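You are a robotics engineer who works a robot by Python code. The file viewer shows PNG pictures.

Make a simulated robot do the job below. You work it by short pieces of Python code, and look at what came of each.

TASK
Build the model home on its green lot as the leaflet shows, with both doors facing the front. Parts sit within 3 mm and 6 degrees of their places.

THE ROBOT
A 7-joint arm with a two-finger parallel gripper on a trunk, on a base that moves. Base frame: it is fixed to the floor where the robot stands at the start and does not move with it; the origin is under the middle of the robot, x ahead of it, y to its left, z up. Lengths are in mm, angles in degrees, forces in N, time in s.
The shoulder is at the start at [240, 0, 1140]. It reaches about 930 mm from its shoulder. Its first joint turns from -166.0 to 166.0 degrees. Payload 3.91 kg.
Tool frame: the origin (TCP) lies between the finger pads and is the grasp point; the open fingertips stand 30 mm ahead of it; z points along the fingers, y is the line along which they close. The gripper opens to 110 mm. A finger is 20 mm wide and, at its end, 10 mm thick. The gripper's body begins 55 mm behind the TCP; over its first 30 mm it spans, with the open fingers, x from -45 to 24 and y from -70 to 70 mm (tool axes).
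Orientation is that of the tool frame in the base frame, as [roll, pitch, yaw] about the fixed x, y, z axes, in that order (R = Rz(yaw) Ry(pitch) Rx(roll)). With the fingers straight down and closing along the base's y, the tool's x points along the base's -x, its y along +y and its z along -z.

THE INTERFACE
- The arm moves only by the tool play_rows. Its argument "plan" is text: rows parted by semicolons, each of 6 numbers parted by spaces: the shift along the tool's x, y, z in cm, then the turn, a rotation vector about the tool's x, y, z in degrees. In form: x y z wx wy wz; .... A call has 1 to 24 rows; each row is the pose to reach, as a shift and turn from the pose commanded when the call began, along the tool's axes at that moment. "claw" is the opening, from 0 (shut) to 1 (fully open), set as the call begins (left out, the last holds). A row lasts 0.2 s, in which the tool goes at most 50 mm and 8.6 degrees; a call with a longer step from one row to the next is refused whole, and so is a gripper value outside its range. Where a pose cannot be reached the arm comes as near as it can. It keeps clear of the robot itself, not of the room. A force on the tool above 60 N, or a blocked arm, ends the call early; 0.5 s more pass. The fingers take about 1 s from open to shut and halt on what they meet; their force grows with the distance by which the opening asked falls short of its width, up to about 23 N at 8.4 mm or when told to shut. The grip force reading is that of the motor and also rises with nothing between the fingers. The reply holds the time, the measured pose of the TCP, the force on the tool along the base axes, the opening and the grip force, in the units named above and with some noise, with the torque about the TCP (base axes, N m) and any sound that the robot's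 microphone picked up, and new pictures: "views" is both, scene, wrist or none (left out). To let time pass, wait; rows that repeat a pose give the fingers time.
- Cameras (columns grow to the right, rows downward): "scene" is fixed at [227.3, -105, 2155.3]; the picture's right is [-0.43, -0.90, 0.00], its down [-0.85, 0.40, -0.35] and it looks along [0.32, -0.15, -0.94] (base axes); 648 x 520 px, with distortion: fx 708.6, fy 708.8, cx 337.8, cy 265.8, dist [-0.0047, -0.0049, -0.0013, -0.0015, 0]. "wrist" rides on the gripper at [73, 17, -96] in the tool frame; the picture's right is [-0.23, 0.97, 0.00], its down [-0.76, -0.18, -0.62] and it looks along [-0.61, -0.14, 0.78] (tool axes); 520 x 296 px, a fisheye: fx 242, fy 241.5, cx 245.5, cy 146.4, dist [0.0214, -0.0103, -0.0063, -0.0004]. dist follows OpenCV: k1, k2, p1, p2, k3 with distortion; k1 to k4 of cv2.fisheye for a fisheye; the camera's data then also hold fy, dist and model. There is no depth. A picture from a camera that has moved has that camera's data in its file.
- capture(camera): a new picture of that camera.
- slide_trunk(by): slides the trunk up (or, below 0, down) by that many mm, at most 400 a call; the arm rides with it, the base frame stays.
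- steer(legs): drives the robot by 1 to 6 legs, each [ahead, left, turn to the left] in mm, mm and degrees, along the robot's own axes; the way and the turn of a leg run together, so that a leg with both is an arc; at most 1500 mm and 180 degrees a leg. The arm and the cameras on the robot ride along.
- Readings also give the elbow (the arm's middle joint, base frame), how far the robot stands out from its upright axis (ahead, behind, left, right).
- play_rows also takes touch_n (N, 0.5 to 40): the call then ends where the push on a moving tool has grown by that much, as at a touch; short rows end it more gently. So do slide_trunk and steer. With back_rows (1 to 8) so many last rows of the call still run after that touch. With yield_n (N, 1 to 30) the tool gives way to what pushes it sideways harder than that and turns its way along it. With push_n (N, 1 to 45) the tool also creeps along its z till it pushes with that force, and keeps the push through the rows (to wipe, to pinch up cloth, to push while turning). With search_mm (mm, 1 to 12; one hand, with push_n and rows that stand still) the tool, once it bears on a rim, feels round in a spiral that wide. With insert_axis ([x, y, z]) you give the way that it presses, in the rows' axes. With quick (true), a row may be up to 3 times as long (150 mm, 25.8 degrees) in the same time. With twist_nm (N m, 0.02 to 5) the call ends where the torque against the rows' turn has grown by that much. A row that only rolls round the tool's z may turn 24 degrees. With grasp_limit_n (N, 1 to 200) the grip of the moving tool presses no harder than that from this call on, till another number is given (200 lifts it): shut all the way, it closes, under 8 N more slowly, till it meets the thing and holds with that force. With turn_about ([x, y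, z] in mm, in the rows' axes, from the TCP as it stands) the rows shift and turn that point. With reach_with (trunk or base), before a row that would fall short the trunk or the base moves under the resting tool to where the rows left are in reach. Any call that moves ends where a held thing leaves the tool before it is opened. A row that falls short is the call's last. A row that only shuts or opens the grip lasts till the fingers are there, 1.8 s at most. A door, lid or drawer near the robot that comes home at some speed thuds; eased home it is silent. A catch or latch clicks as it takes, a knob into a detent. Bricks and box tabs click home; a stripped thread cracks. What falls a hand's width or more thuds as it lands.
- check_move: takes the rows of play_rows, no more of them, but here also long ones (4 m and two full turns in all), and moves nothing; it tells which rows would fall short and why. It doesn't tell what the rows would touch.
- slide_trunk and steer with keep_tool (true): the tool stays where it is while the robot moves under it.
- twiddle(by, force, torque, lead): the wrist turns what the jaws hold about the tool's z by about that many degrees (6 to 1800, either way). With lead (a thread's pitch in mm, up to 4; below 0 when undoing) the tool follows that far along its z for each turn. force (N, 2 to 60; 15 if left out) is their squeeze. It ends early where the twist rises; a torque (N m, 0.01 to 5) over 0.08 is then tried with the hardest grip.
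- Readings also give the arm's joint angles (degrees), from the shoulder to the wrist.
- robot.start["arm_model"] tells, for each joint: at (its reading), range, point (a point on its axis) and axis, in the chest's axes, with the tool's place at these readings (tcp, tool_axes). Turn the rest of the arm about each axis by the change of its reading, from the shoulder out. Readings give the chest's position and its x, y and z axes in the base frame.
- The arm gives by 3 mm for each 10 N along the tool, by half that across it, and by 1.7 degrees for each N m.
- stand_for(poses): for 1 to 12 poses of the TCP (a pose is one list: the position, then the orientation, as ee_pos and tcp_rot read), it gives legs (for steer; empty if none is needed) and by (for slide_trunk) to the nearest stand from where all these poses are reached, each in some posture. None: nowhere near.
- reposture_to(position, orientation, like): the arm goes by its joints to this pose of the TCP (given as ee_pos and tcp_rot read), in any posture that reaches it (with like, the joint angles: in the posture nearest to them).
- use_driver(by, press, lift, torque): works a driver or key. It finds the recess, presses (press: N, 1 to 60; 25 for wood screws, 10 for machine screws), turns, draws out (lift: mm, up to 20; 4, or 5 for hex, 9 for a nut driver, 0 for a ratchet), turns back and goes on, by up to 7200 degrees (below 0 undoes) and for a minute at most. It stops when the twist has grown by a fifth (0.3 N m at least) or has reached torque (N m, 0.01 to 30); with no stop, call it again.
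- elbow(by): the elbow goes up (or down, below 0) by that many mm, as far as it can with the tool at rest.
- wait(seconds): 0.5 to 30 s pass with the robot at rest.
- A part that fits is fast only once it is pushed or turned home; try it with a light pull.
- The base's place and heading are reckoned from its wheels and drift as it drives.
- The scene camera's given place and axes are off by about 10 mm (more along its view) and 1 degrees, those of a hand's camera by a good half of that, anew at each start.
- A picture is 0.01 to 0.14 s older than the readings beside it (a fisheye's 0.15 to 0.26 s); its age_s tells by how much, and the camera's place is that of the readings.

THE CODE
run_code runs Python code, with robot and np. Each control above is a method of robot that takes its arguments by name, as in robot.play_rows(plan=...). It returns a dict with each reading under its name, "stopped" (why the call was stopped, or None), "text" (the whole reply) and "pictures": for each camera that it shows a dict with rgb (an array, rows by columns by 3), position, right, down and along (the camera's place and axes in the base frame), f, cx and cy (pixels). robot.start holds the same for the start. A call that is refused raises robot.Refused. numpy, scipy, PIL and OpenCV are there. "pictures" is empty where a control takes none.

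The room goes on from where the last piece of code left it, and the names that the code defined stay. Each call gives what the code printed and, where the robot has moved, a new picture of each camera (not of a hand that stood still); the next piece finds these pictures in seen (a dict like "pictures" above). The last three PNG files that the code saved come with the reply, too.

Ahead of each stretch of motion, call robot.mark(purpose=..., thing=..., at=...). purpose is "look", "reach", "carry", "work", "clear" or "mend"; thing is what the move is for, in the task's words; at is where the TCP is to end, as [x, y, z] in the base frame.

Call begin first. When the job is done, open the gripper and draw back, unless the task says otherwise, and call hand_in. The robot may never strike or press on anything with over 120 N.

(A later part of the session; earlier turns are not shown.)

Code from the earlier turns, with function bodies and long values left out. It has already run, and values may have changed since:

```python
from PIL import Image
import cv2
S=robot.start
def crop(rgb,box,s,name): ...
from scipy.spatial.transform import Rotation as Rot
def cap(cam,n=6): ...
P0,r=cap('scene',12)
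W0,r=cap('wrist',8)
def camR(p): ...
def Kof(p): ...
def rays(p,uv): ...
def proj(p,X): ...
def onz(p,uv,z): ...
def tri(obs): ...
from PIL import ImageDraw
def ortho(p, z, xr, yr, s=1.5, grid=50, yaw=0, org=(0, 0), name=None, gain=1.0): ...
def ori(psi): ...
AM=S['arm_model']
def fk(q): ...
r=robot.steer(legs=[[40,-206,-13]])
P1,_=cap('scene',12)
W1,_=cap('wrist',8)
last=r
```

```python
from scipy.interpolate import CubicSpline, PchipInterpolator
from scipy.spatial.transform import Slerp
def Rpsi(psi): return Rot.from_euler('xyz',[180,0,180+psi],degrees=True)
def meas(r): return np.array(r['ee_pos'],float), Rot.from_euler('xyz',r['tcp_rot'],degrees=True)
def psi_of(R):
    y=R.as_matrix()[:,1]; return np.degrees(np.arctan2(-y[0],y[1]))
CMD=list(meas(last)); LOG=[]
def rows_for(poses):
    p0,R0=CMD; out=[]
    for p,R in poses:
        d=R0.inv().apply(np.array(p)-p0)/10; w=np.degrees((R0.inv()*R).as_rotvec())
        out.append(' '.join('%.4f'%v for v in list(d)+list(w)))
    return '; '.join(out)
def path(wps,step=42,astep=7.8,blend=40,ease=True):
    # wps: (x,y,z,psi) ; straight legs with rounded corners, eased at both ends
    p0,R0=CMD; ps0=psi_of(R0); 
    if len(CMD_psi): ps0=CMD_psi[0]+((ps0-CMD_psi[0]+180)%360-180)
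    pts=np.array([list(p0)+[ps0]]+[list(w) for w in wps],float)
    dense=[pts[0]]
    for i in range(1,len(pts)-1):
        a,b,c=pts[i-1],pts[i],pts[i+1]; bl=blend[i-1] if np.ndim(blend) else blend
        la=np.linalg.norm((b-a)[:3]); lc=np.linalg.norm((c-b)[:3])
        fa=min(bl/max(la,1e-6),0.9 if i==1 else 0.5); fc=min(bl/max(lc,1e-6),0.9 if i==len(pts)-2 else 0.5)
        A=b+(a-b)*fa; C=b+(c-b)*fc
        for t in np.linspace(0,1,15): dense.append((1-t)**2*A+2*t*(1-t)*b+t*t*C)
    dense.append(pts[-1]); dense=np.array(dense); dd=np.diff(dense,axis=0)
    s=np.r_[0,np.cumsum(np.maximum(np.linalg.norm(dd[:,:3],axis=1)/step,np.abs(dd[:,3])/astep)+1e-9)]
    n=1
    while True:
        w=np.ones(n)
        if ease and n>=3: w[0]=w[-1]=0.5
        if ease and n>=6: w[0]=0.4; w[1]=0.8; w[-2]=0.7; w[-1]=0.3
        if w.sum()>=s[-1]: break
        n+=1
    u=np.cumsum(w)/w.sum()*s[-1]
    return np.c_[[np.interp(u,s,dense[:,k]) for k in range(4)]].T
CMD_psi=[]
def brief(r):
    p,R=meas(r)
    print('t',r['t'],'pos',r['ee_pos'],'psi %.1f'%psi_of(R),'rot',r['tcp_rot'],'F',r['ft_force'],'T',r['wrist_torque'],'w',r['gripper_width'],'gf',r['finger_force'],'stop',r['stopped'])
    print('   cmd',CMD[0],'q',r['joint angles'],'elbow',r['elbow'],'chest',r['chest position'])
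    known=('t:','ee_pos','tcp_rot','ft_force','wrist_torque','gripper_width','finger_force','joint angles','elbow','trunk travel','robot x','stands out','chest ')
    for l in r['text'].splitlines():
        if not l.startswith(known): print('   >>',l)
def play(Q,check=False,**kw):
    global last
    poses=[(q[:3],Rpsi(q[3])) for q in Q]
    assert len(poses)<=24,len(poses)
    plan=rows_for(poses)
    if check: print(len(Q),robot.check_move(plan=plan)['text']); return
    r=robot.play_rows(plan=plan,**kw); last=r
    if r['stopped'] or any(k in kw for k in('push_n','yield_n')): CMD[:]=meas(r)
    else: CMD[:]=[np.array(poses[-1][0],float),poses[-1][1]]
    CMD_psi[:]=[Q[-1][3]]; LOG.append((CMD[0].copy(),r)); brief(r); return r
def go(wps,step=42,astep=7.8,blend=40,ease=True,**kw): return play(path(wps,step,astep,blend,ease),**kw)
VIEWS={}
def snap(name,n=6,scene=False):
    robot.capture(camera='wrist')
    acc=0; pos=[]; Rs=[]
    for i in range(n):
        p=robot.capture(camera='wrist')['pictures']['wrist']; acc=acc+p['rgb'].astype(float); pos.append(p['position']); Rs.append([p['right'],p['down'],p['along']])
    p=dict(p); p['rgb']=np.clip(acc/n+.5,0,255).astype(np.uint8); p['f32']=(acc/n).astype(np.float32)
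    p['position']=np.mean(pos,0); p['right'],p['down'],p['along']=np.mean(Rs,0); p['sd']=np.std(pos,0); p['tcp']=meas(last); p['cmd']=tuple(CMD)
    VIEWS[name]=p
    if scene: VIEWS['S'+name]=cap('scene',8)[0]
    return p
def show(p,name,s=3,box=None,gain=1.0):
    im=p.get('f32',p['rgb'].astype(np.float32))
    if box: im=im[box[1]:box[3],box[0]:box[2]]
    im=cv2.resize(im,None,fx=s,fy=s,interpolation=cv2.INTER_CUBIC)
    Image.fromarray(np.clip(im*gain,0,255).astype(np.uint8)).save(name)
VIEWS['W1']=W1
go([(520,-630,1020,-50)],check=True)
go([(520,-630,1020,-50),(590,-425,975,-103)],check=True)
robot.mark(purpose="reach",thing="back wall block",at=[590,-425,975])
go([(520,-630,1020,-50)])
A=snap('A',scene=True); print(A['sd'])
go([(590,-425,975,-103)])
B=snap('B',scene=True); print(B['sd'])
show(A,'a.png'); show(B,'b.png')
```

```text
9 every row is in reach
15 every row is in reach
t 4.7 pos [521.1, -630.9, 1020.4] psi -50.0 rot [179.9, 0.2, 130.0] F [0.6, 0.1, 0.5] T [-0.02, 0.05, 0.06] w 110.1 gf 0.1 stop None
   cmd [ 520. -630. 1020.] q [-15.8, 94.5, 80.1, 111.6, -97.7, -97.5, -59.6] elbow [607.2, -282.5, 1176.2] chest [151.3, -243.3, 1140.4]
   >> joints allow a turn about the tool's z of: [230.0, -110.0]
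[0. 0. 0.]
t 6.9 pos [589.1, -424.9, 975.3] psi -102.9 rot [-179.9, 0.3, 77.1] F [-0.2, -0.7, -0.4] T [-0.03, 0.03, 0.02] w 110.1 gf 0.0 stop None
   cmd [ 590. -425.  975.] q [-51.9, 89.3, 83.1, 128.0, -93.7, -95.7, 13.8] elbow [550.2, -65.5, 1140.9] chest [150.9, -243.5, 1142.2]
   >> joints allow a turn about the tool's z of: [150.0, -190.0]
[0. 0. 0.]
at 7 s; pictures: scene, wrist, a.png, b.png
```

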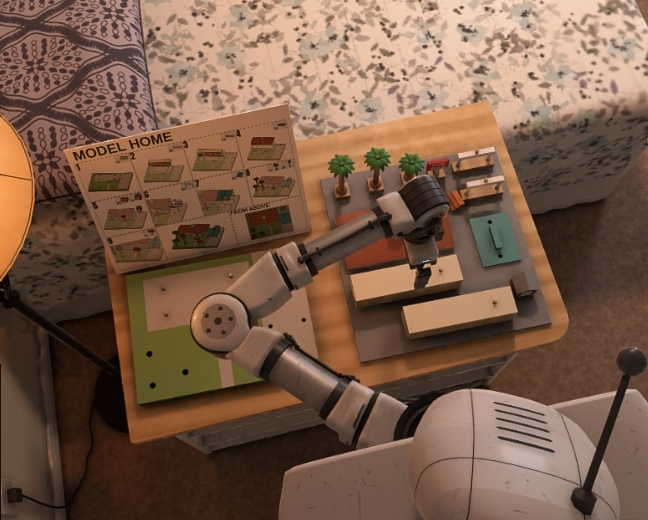

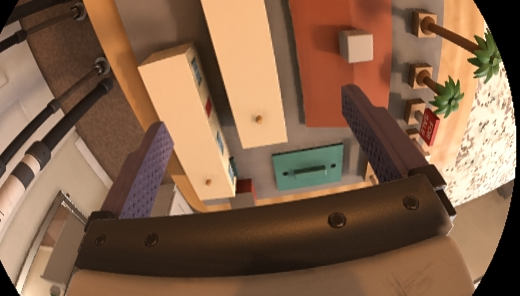

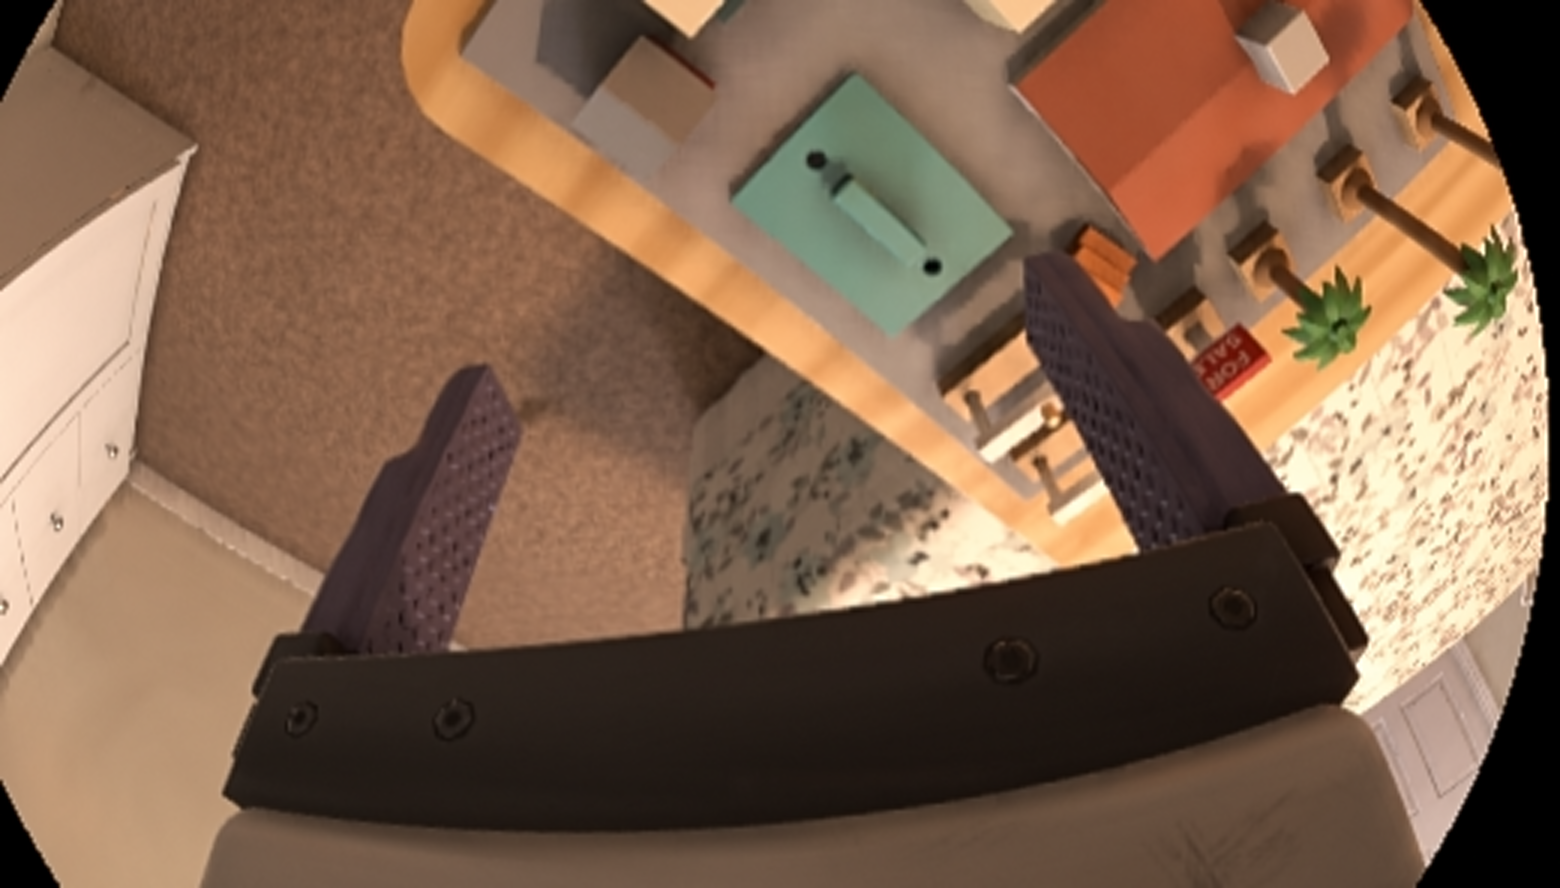

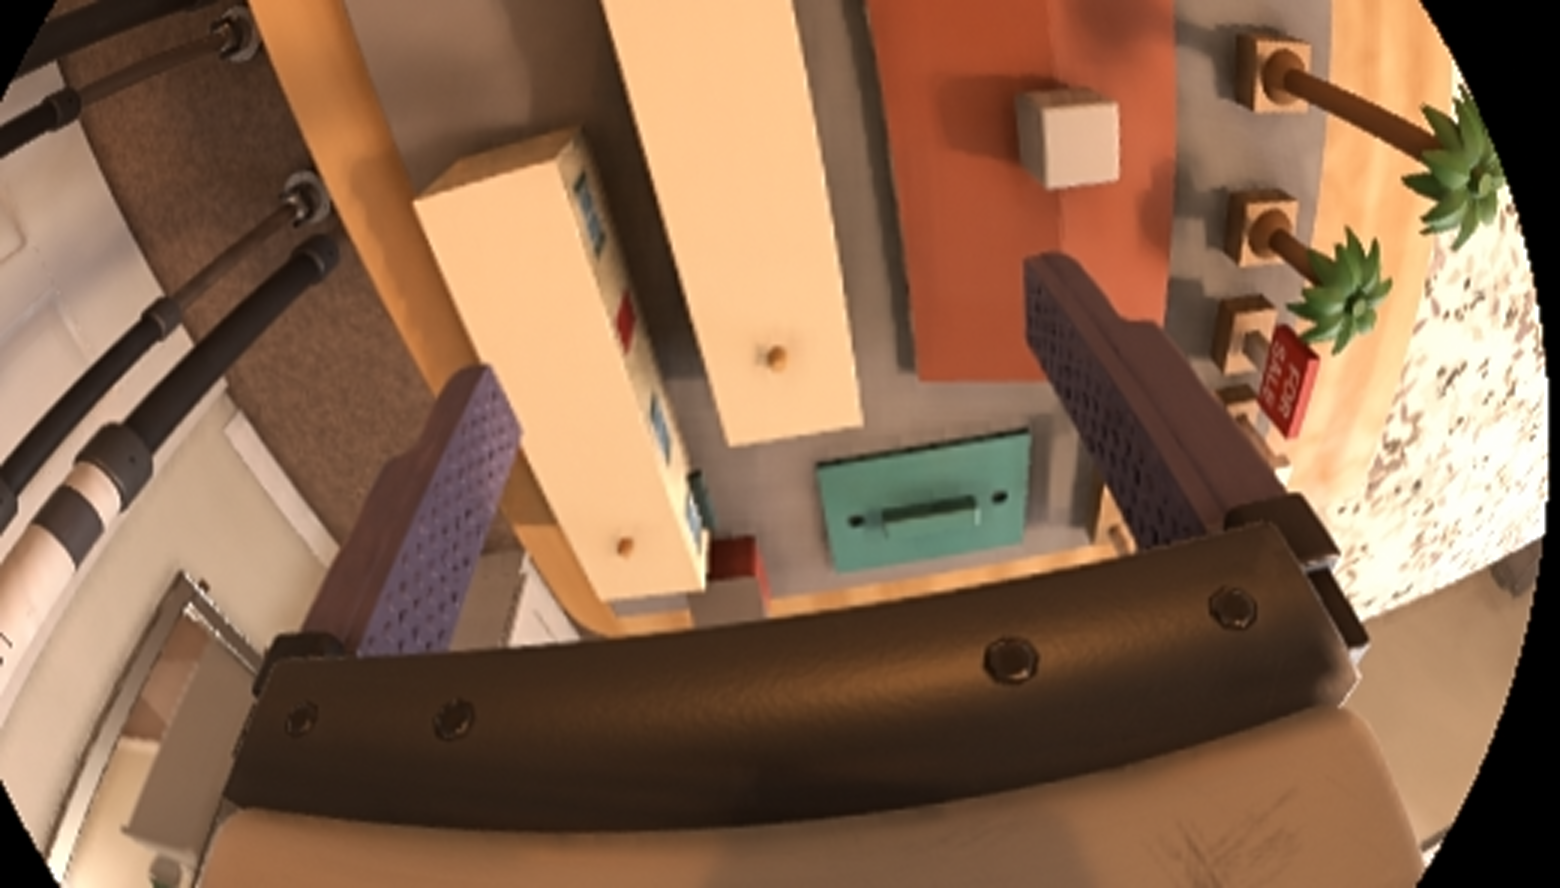

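```python
np.set_printoptions(precision=2)
for k in ['W1','A','B']:
    p=VIEWS[k]
    for pp,R in (p['tcp'],p['cmd']) if 'tcp' in p else ():
        print(k,R.inv().apply(p['position']-pp),(R.inv()*Rot.from_matrix(camR(p))).as_euler('xyz',degrees=True))
pp,R=meas(S); p=W0; print(R.inv().apply(p['position']-pp),(R.inv()*Rot.from_matrix(camR(p))).as_euler('xyz',degrees=True))
print(seen['wrist']['position'],B['position'])
show(VIEWS['SB'],'a.png',5,(310,130,570,370),1.2)
show(W1,'b.png',5,(250,30,520,230))
show(VIEWS['SA'],'c.png',5,(310,130,570,370),1.2)
```

```text
A [ 73.99  18.15 -95.83] [-38.52   0.03 103.22]
A [ 72.93  18.25 -96.  ] [-38.69   0.17 103.22]
B [ 74.22  18.83 -96.32] [-38.33   0.04 103.28]
B [ 74.66  17.97 -96.2 ] [-38.64   0.01 103.18]
[ 72.43  18.07 -96.5 ] [-38.39  -0.08 103.05]
[ 624.3 -356.3 1071.2] [ 624.3 -356.3 1071.2]
at 7 s; pictures: a.png, b.png, c.png
```

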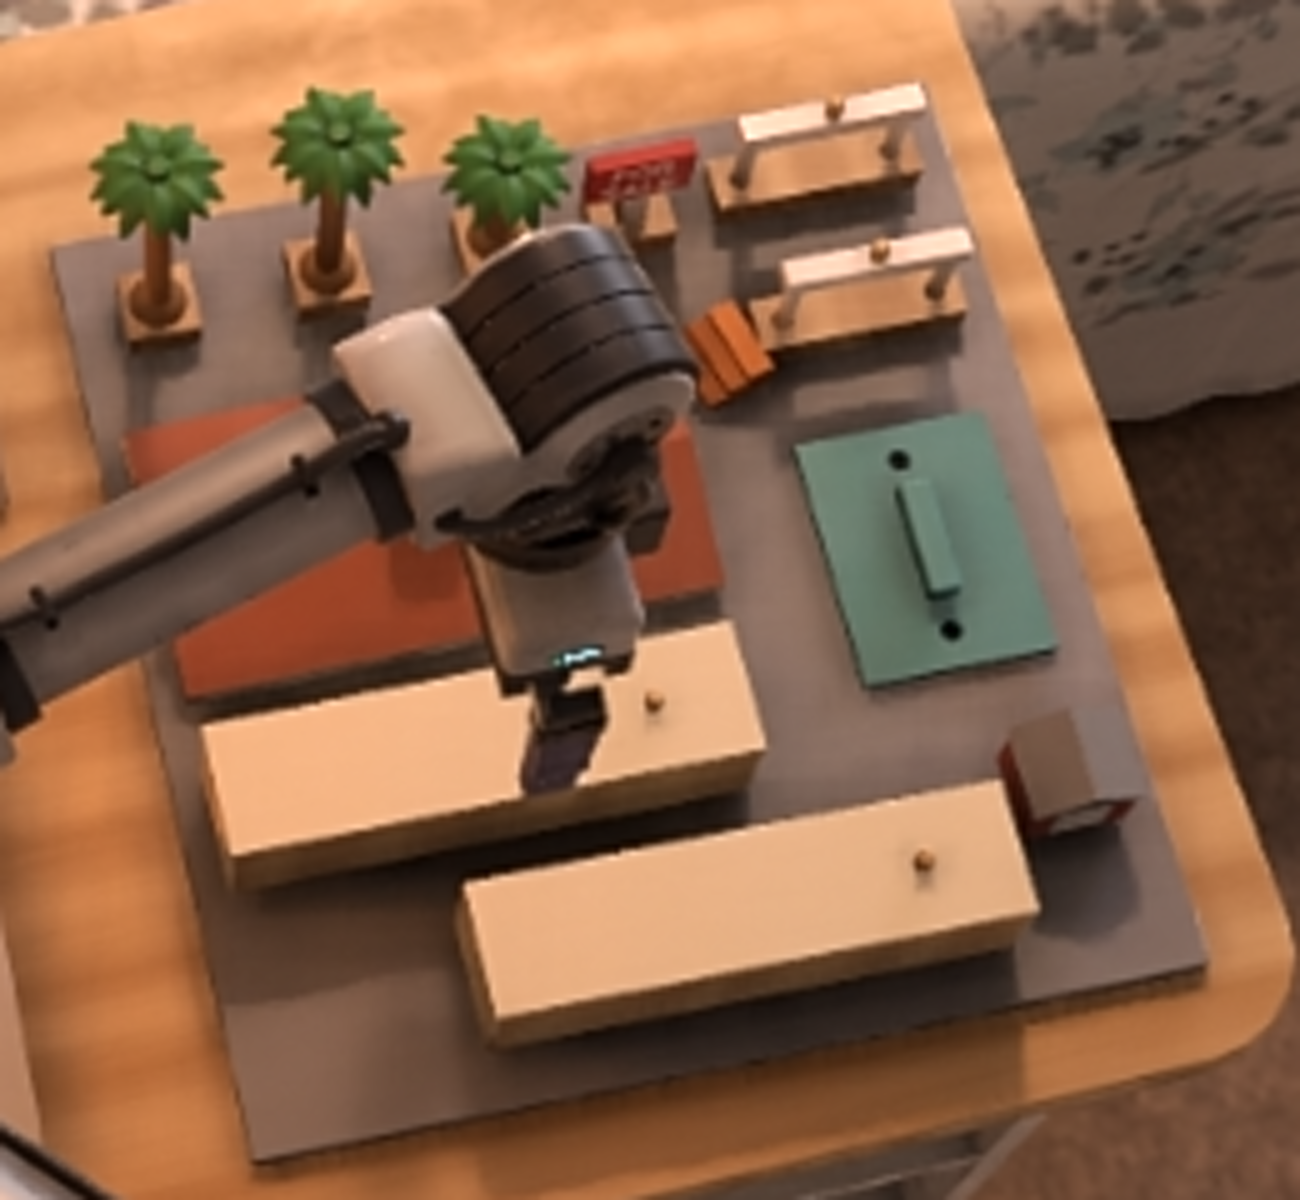

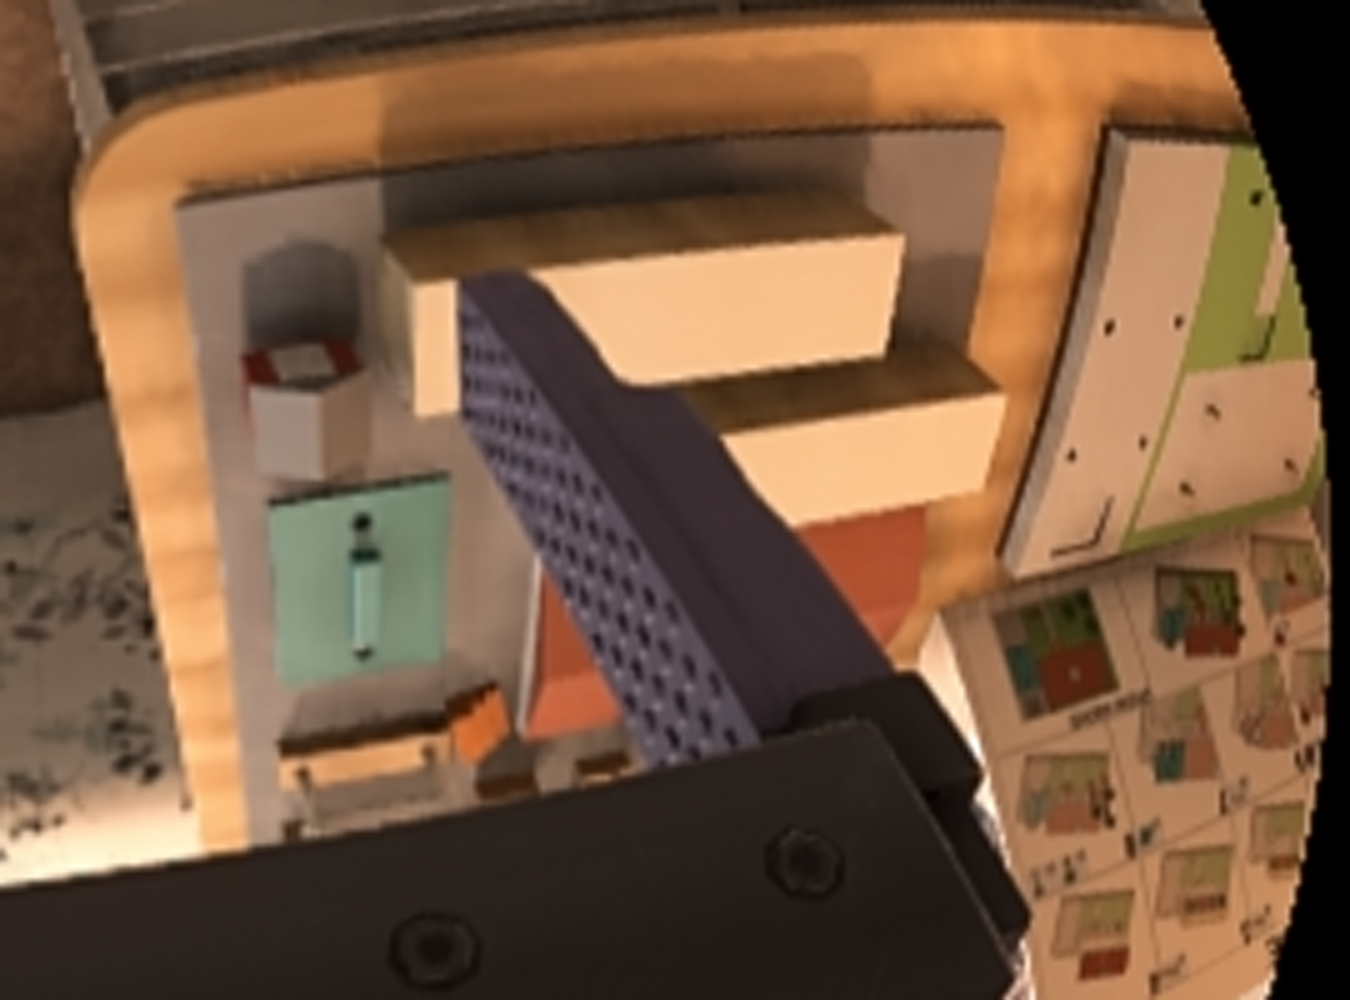

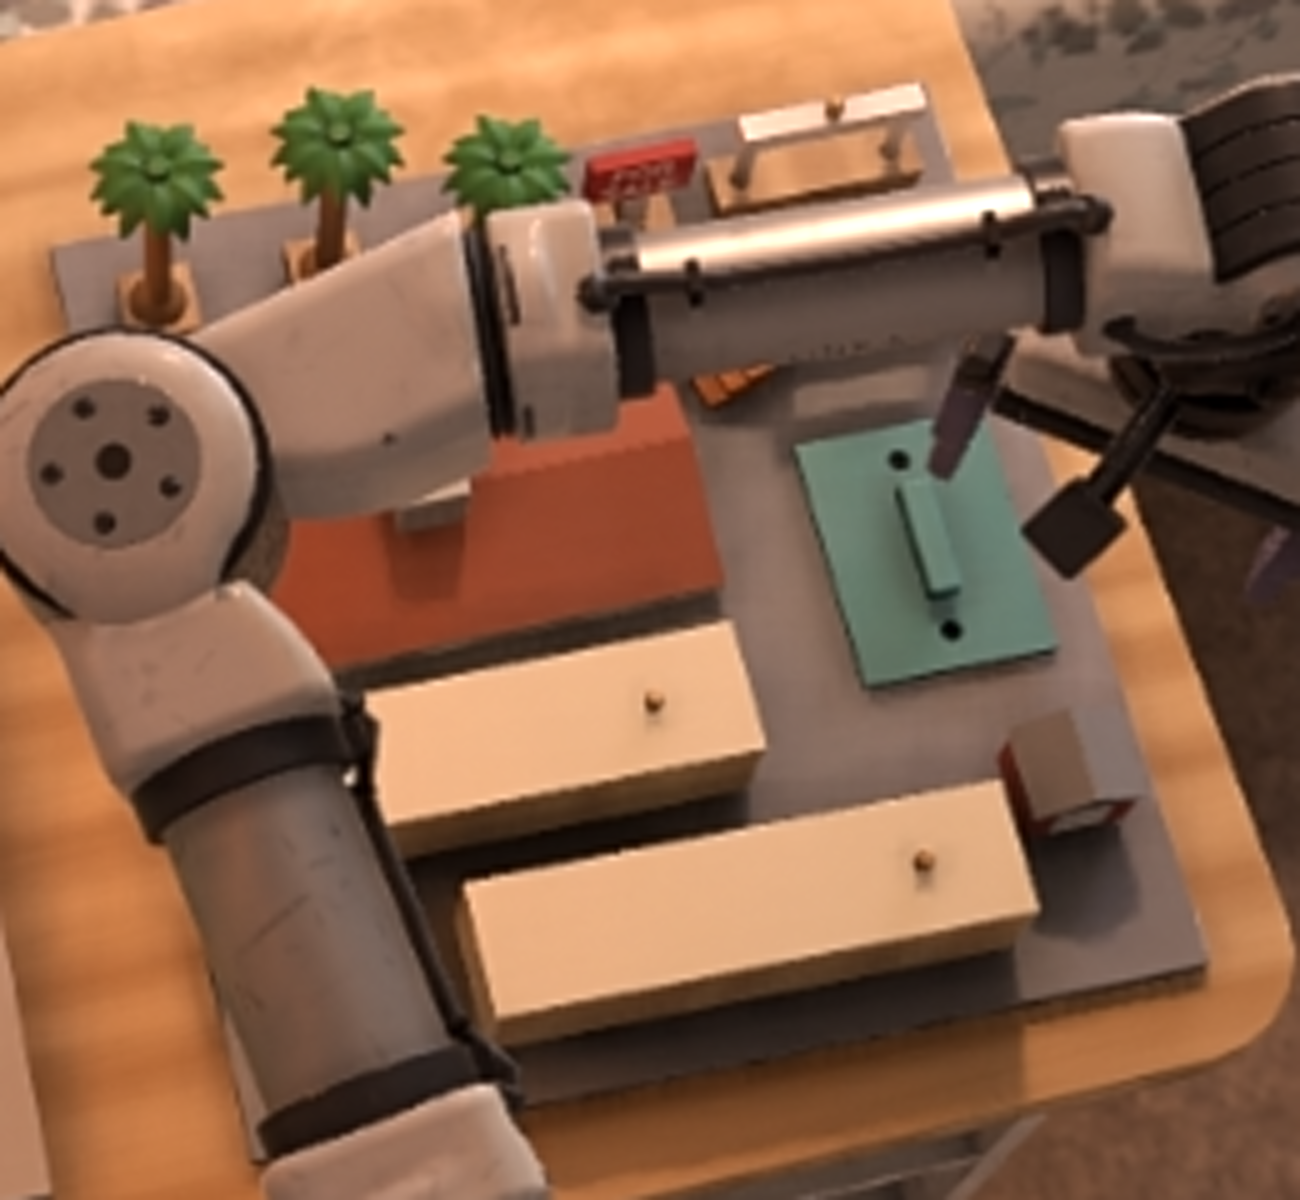

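```python
from scipy.optimize import least_squares
VIEWS['W0']=W0; VIEWS['S']=P0
OBS=[]
def add(view,s,org,d):
    for k,(U,V) in d.items(): OBS.append((view,k,np.array([org[0]+U/s-.5,org[1]+V/s-.5])))
add('A',3,(0,0),dict(cNL=(855,71),cNR=(731,202),cFR=(893,338),cFL=(1014,236),hN=(816,160),hF=(933,267),rNR=(1013,88),rFR=(1155,262),chNR=(1252,48),chNL=(1292,7),chFL=(1328,53),chFR=(1289,95),mNR=(462,55),fFR=(693,38),bFR=(1020,33),p3=(1335,322),p2=(1492,283),sNL=(642,37),sFL=(716,90),sFM=(680,146),sNM=(603,85)))
add('B',3,(0,0),dict(cNL=(818,466),cFL=(1029,431),cFR=(1024,536),cNR=(835,571),hN=(856,521),hF=(999,497),rNR=(920,381),chNL=(1040,108),chFL=(1117,101),chFR=(1118,180),chNR=(1046,188),bNR=(728,447),bFR=(863,425),fNL=(414,203),fFL=(553,163),fFR=(703,589),fNR=(598,601),p3=(1352,297),p2=(1485,180)))
add('S',5,(310,130),dict(cFL=(797,445),cFR=(982,411),cNR=(1057,647),cNL=(868,685),hF=(899,460),hN=(951,630),rNR=(724,584),bFL=(201,726),bFR=(729,620),bNR=(766,748),bNL=(229,856),fFL=(463,884),fFR=(1000,779),fNR=(1040,910),fNL=(497,1019),mNR=(1207,964),mNL=(253,1160),p3=(507,166),p2=(340,134),sFM=(1068,708),sNM=(1096,793),sNL=(1033,820),sFL=(1005,737)))
add('S',5,(310,120),dict(rFR=(648,375),chFL=(385,494),chFR=(454,481),chNR=(471,541),chNL=(401,555)))
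add('W1',5,(250,30),dict(mNR=(178,207),mNL=(1003,127),fNR=(414,282),fFR=(415,416),fNL=(904,234),fFL=(886,358),bNL=(1005,394),bFL=(982,493),cNR=(268,505),cNL=(451,477),cFL=(443,662),cFR=(282,688),hN=(362,522),hF=(363,653),sNM=(322,394),sFM=(324,478),lNR=(1126,139),lFR=(1012,577),kNR=(1109,327),kNL=(1179,321),kFR=(1071,455),kFL=(1143,442)))
add('W0',3.5,(100,30),dict(mNR=(103,154),mNL=(797,153),fNR=(201,223),fNL=(626,225),fFL=(616,319),fFR=(215,313),bNR=(377,360),bNL=(758,367),bFL=(744,442),bFR=(381,436),cNL=(301,357),cFL=(320,485),lNR=(936,179),kFR=(878,429),sg=(1104,247),t1=(1215,285),t2=(1273,277),t3=(1241,347),chNR=(527,527),chNL=(573,527),chFL=(571,556),chFR=(526,556)))
# lot points in the scene picture, from the plan view at z=800
for k,(U,V) in dict(lNR=(651,768),lFR=(738,436),kNR=(666,636),kNL=(582,614),kFR=(691.5,537),kFL=(607.5,515.5),sg=(487.5,689),t1=(341,632),t2=(255.5,628.5),t3=(275.5,549)).items():
    OBS.append(('S',k,proj(P1,[1100-(V-.5)/1.3,300-(U-.5)/1.3,800])[0]))
MT=np.array([73.3,17.4,-96.1]); MR=Rot.from_euler('xyz',[-38.5,0,103.2],degrees=True)
def toolpose(p):
    R=Rot.from_matrix(camR(p))*MR.inv(); return p['position']-R.apply(MT),R
def mk(p,pos,R):
    q=dict(p); M=R.as_matrix(); q['position']=pos; q['right'],q['down'],q['along']=M.T; return q
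CAL=np.zeros(15)
def cal(p,c=None,w0=False):
    c=CAL if c is None else c
    if p['model']!='fisheye': return mk(p,p['position']+c[6:9],Rot.from_rotvec(np.radians(c[9:12]))*Rot.from_matrix(camR(p)))
    t,R=toolpose(p)
    if w0:
        Z=Rot.from_euler('z',c[14],degrees=True); t=Z.apply(t)+[c[12],c[13],0]; R=Z*R
    return mk(p,t+R.apply(MT+c[:3]),R*Rot.from_rotvec(np.radians(c[3:6]))*MR)
def toolcam(p,c=None):
    c=CAL if c is None else c
    return mk(p,MT+c[:3],Rot.from_rotvec(np.radians(c[3:6]))*MR)
FING=np.array([(489,367),(523,432),(1024,262),(1026,335)])/3-.5
def bundle(usef=True):
    names=sorted({k for v,k,u in OBS if sum(1 for o in OBS if o[1]==k)>1})
    X0=np.array([tri([(VIEWS[v],u) for v,kk,u in OBS if kk==k])[0] for k in names])
    vs=sorted({o[0] for o in OBS}); idx={v:[names.index(k) for vv,k,u in OBS if vv==v and k in names] for v in vs}; uv={v:np.array([u for vv,k,u in OBS if vv==v and k in names]) for v in vs}
    def f(x):
        c=x[:15]; w=x[15]; X=x[16:].reshape(-1,3); out=[]
        for v in vs: out.append((proj(cal(VIEWS[v],c,v=='W0'),X[idx[v]])-uv[v]).ravel()/0.4)
        if usef: out.append((proj(toolcam(W0,c),[(w,-55,30),(-w,-55,30),(w,55,30),(-w,55,30)])-FING).ravel()/1.5)
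        out.append(c/np.array([4,4,4,.5,.5,.5,15,15,20,1.2,1.2,1.2,8,8,.8])); out.append([(w-9)/2])
        return np.concatenate(out)
    s=least_squares(f,np.r_[np.zeros(15),9,X0.ravel()],loss='soft_l1')
    cov=np.linalg.inv(s.jac.T@s.jac)
    print('cal',s.x[:16]); print('sd ',np.sqrt(np.diag(cov))[:16]); print('rms',np.sqrt(np.mean(s.fun**2))*.4)
    return s.x[:15],dict(zip(names,s.x[16:].reshape(-1,3)))
c,PT=bundle(False); print(PT['hN'],PT['bNR'])
CAL,PT=bundle()
for k,v in PT.items(): print(k,v)
show(W1,'a.png',10,(110,105,200,185),1.5); show(A,'b.png',10,(325,70,415,150),1.5)
```

```text
cal [  4.67  -1.16   0.48   0.52   0.13   0.17 -25.11   6.68  25.27   0.42  -0.55  -0.14   0.45   0.44   0.08   9.  ]
sd  [0.73 0.89 4.02 0.15 0.13 0.12 7.65 7.1  6.61 0.29 0.32 0.17 1.4  1.31 0.1  2.  ]
rms 0.38991626768793053
[ 556.05 -630.48  790.18] [ 533.44 -520.18  835.19]
cal [  3.54  -1.27  -2.22   0.63   0.23   0.08 -25.37   4.84  27.55   0.43  -0.51  -0.01  -0.56   0.12   0.08   9.16]
sd  [0.73 0.83 1.42 0.14 0.13 0.11 7.58 7.04 5.46 0.29 0.31 0.16 1.36 1.28 0.09 0.76]
rms 0.4033308148026813
bFL [ 641.05 -320.8   836.45]
bFR [ 588.33 -535.34  837.  ]
bNL [ 587.6  -307.73  833.67]
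bNR [ 533.05 -520.85  837.75]
cFL [ 660.62 -614.37  790.1 ]
cFR [ 641.25 -696.35  787.58]
cNL [ 550.96 -586.42  790.22]
cNR [ 530.8  -668.33  789.97]
chFL [ 720.4  -443.75  835.54]
chFR [ 714.52 -473.82  833.86]
chNL [ 693.23 -438.35  831.65]
chNR [ 687.58 -468.89  829.42]
fFL [ 535.39 -385.37  838.19]
fFR [ 481.08 -599.67  836.94]
fNL [ 481.05 -371.47  836.39]
fNR [ 425.54 -584.76  837.77]
hF [ 634.37 -650.8   792.05]
hN [ 555.93 -631.14  792.47]
kFL [ 701.39 -153.12  801.14]
kFR [ 684.79 -219.37  799.84]
kNL [ 623.49 -133.02  802.1 ]
kNR [ 606.02 -198.96  801.96]
lFR [ 764.46 -255.79  798.82]
lNR [ 502.3  -187.04  798.94]
mNL [ 481.23 -266.81  784.42]
mNR [ 386.11 -654.9   784.  ]
p2 [ 818.8  -468.42  919.45]
p3 [ 801.6  -540.67  865.35]
rFR [ 736.28 -582.95  798.35]
rNR [ 615.6  -554.67  795.58]
sFL [ 499.87 -617.96  816.94]
sFM [ 496.25 -641.79  832.13]
sNL [ 463.54 -610.16  817.68]
sNM [ 458.5  -631.3   833.83]
sg [565.1  -58.74 800.35]
t1 [610.48  56.53 800.53]
t2 [613.46 124.15 799.66]
t3 [676.33 108.48 799.41]
at 7 s; pictures: a.png, b.png
```

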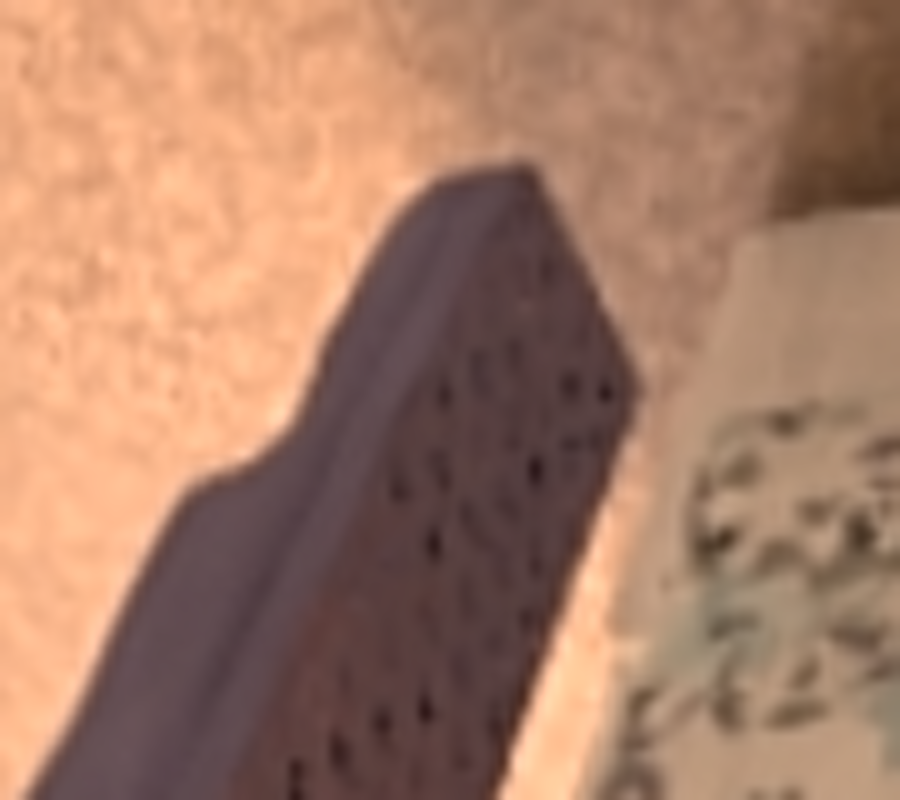

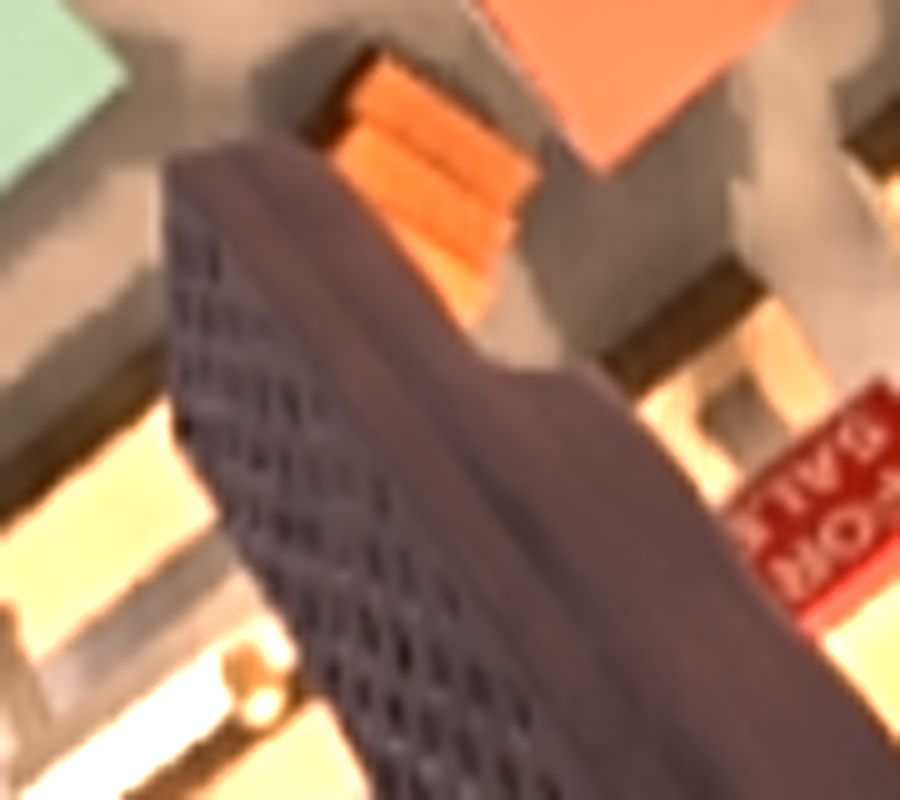

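```python
from scipy.ndimage import map_coordinates, gaussian_filter1d
for k in ('W0','W1','A','B'): VIEWS[k]['w']=110.
_snap=snap
def snap(name,n=6,scene=False):
    p=_snap(name,n,scene); p['w']=last['gripper_width']; return p
VIEWS['S1']=P1
PAR={'c%d'%i:CAL[i] for i in range(15)}
def setp(o,**k): PAR.update({o+'.'+a:float(b) for a,b in k.items()})
setp('b',x=587.5,y=-421.2,a=-14.1,z=837,L=221,W=56)
setp('f',x=480.8,y=-485.3,a=-14.4,z=837,L=221,W=56)
setp('c',x=595.9,y=-641.4,a=-14.2,z=790,L=84,W=113)
setp('l',x=677,y=-52,a=-14.5,z=800,L=352,W=268)
def L2W(P,o,v):
    a=np.radians(P[o+'.a']); c,s=np.cos(a),np.sin(a)
    return np.array([P[o+'.x']+c*v[0]-s*v[1],P[o+'.y']+s*v[0]+c*v[1],P[o+'.z']+v[2]])
def W2L(P,o,X):
    a=np.radians(P[o+'.a']); c,s=np.cos(a),np.sin(a); d=np.array(X)-[P[o+'.x'],P[o+'.y'],P[o+'.z']]
    return np.stack([c*d[...,0]+s*d[...,1],-s*d[...,0]+c*d[...,1],d[...,2]],-1)
SIDE={'N':((-1,1),(-1,-1)),'F':((1,1),(1,-1)),'L':((-1,1),(1,1)),'R':((-1,-1),(1,-1))}
def side(o,k): return lambda P:[L2W(P,o,(i*P[o+'.W']/2,j*P[o+'.L']/2,0)) for i,j in SIDE[k]]
def cv(P): return np.array([P['c%d'%i] for i in range(15)])
def V(v,P=None): return cal(VIEWS[v],cv(P or PAR),v=='W0')
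def hitbox(o,d,lo,hi):
    t1=(np.array(lo)-o)/d; t2=(np.array(hi)-o)/d
    a=np.minimum(t1,t2).max(1); b=np.maximum(t1,t2).min(1); return (a<b)&(b>0)
def visible(p,uv):
    h,w=p['rgb'].shape[:2]; ok=(uv[:,0]>4)&(uv[:,0]<w-5)&(uv[:,1]>4)&(uv[:,1]<h-5)
    if p['model']=='fisheye':
        tc=toolcam(p,cv(PAR)); d=rays(tc,uv); o=tc['position']; g=p['w']/2
        ok&=np.hypot(uv[:,0]-p['cx'],uv[:,1]-p['cy'])<262
        for lo,hi in [((-12,g-2,-55),(12,g+12,32)),((-12,-g-12,-55),(12,-g+2,32)),((-12,g-2,-55),(12,g+20,5)),((-12,-g-20,-55),(12,-g+2,5)),((-45,-78,-130),(26,78,-52))]: ok&=~hitbox(o,d,lo,hi)
    return ok
EDG={}; PTO={}
def grab(view,key,fn,rng=(0.04,0.96),win=2.5,thr=5,nmax=16):
    p=V(view); A_,B_=fn(PAR); rs=[rng] if np.ndim(rng)==1 else rng
    ln=np.linalg.norm(np.diff(proj(p,A_+np.linspace(0,1,20)[:,None]*(B_-A_)),axis=0),axis=1).sum()
    t=np.concatenate([np.linspace(a,b,max(3,int(ln*(b-a)))) for a,b in rs]); X=A_+t[:,None]*(B_-A_)
    uv=proj(p,X); tg=proj(p,X+(B_-A_)*1e-3)-uv; tg/=np.linalg.norm(tg,axis=1)[:,None]; nn=np.c_[-tg[:,1],tg[:,0]]
    ok=visible(VIEWS[view],uv); uv=uv[ok]; nn=nn[ok]
    if len(uv)<3: EDG.pop((view,key),None); return
    s=np.arange(-win-2,win+2.01,.1); G=uv[:,None,:]+s[None,:,None]*nn[:,None,:]
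    pr=np.stack([map_coordinates(p['f32'][...,c],[G[...,1],G[...,0]],order=1,mode='nearest') for c in range(3)],-1)
    g=np.linalg.norm(gaussian_filter1d(pr,6,axis=1,order=1),axis=2)*10; m=np.abs(s)<=win; g=g[:,m]; s=s[m]
    j=g.argmax(1); ok=(g.max(1)>thr)&(j>0)&(j<len(s)-1)
    if ok.sum()<3: EDG.pop((view,key),None); return
    off=s[j][ok]; uv=uv[ok]; nn=nn[ok]
    ch=np.array_split(np.arange(len(off)),max(2,min(nmax,len(off)//5)))
    pts=np.array([uv[c[len(c)//2]]+nn[c[len(c)//2]]*np.median(off[c]) for c in ch])
    EDG[(view,key)]=(fn,pts,rng)
def gsides(view,o,ks,**kw):
    for k in ks: grab(view,o+k,side(o,k),**kw)
PRI={'c%d'%i:(0,s) for i,s in enumerate([4,4,4,.5,.5,.5,15,15,20,1.2,1.2,1.2,8,8,.8])}
EXTRA=[lambda P:(proj(toolcam(W0,cv(P)),[(9.3,-55,30),(-9.3,-55,30),(9.3,55,30),(-9.3,55,30)])-FING).ravel()/0.7]
FING=np.array([(110+53.5,105+16.2),(110+64.3,105+39),(325+16.2,70+15.7),(325+17.2,70+43.5)])-.5
def fit(pref,calib=False,verbose=True,only=None):
    free=[k for k in PAR if any(k==q or (q.endswith('.') and k.startswith(q)) for q in pref)]+(['c%d'%i for i in range(15)] if calib else [])
    def dep(fn):
        Q=dict(PAR); a=np.array(fn(Q))
        for i,k in enumerate(free): Q[k]+=0.1+0.013*i
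        return calib or np.abs(np.array(fn(Q))-a).max()>1e-9
    E={k:e for k,e in EDG.items() if dep(e[0]) and (only is None or k[0] in only)}; T={k:e for k,e in PTO.items() if dep(e[0]) and (only is None or k[0] in only)}
    loc={k:rays(VIEWS[k[0]],e[1])@camR(VIEWS[k[0]]) for k,e in E.items()}
    vs={k[0] for k in list(E)+list(T)}
    def f(x,split=False):
        P=dict(PAR); P.update(zip(free,x)); C={v:V(v,P) for v in vs}; M={v:np.array([C[v]['right'],C[v]['down'],C[v]['along']]) for v in vs}; out={}
        for k,e in E.items():
            p=C[k[0]]; a,b=e[0](P); n=np.cross(a-p['position'],b-p['position']); n/=np.linalg.norm(n)
            out[k]=loc[k]@(M[k[0]]@n)*p['f']
        for k,e in T.items(): out[k]=(proj(C[k[0]],e[0](P))[0]-e[1])
        if split: return out
        o=[out[k]/(0.2*np.sqrt(max(1,len(out[k])/4))) for k in E]+[out[k]/T[k][2] for k in T]+[[(P[k]-PRI[k][0])/PRI[k][1] if k in PRI else (P[k]-PAR[k])/30 for k in free]]+[np.atleast_1d(g(P)) for g in EXTRA]
        return np.concatenate(o)
    s=least_squares(f,[PAR[k] for k in free],loss='soft_l1',x_scale='jac'); sd=np.sqrt(np.diag(np.linalg.inv(s.jac.T@s.jac)))
    res=f(s.x,True); PAR.update(zip(free,s.x))
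    if verbose:
        print(', '.join('%s=%.2f(%.2f)'%(k,PAR[k],d) for k,d in zip(free,sd)))
        print('bad:',{k:round(float(np.sqrt(np.mean(v**2))),2) for k,v in res.items() if np.sqrt(np.mean(v**2))>0.45},'rms %.2f'%np.sqrt(np.mean(np.concatenate(list(res.values()))**2)))
def over(view,name,s=3,box=None,gain=1.0,pts=(),segs=()):
    p=V(view); show(p,name,s,box,gain); im=Image.open(name); d=ImageDraw.Draw(im); o=np.array(box[:2] if box else (0,0))
    T=lambda uv:(np.array(uv)-o+.5)*s-.5
    def line(a,b,col): d.line([tuple(q) for q in T(proj(p,a+np.linspace(0,1,20)[:,None]*(b-a)))],fill=col)
    for k,e in EDG.items():
        if k[0]==view:
            line(*e[0](PAR),(0,255,255))
            for q in T(e[1]): d.ellipse([q[0]-2,q[1]-2,q[0]+2,q[1]+2],fill=(255,0,255))
    for a,b in segs: line(np.array(a,float),np.array(b,float),(0,255,0))
    for X in list(pts)+[e[0](PAR) for k,e in PTO.items() if k[0]==view]:
        q=T(proj(p,X)[0]); d.line([q[0]-6,q[1],q[0]+6,q[1]],fill=(0,255,255)); d.line([q[0],q[1]-6,q[0],q[1]+6],fill=(0,255,255))
    im.save(name)
cl=onz(V('S1'),proj(P1,[[1100-(v-.5)/1.3,300-(u-.5)/1.3,800] for u,v in [(207,655),(651,768),(738,436),(293,324)]]),800); print(cl)
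setp('l',x=cl[:,0].mean(),y=cl[:,1].mean(),L=np.linalg.norm(cl[0]-cl[1]),W=np.linalg.norm(cl[2]-cl[1]))
for it in range(2):
    gsides('B','b','NFR'); gsides('B','f','NFLR'); gsides('SB','b','LR'); gsides('SB','b','NF',rng=[(.04,.5),(.85,.96)]); gsides('SB','f','NFLR')
    gsides('W0','b','NFLR'); gsides('W0','f','NFLR'); gsides('W1','b','NFL'); gsides('W1','f','NFLR')
    for v in ('A','B','SB','W1'): gsides(v,'c','NFLR',win=1.5)
    gsides('S1','l','NFLR',win=1.5); gsides('W1','l','NR',win=1.2); gsides('W0','l','NRL',win=1.2)
    fit(['b.','f.','c.','l.'],True,it==1)
over('B','a.png'); over('S1','b.png',6,(115,235,335,415),1.5)
```

```text
[[ 592.49  162.34  800.  ]
 [ 502.64 -187.24  800.  ]
 [ 764.29 -255.89  800.  ]
 [ 854.12   94.76  800.  ]]
b.x=587.76(0.50), b.y=-420.68(0.33), b.a=-14.02(0.11), b.z=838.69(1.10), b.L=222.29(0.37), b.W=57.05(0.16), f.x=481.25(0.49), f.y=-484.67(0.30), f.a=-14.52(0.11), f.z=839.43(0.99), f.L=221.97(0.29), f.W=57.02(0.17), c.x=595.24(0.30), c.y=-640.78(0.27), c.a=-14.02(0.15), c.z=795.21(1.17), c.L=84.25(0.21), c.W=112.56(0.24), l.x=678.29(1.10), l.y=-45.00(0.82), l.a=-14.66(0.10), l.z=804.77(1.30), l.L=362.27(0.77), l.W=272.32(0.65), c0=5.22(0.50), c1=-1.34(0.60), c2=-4.18(0.87), c3=0.60(0.06), c4=0.00(0.10), c5=0.02(0.07), c6=-25.72(4.28), c7=9.31(2.94), c8=31.93(2.84), c9=0.35(0.13), c10=-0.56(0.18), c11=-0.16(0.07), c12=0.64(0.65), c13=2.36(0.80), c14=-0.08(0.07)
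bad: {('B', 'fF'): 1.09, ('W1', 'cF'): 0.59, ('W1', 'cR'): 0.54} rms 0.24
at 7 s; pictures: a.png, b.png
```

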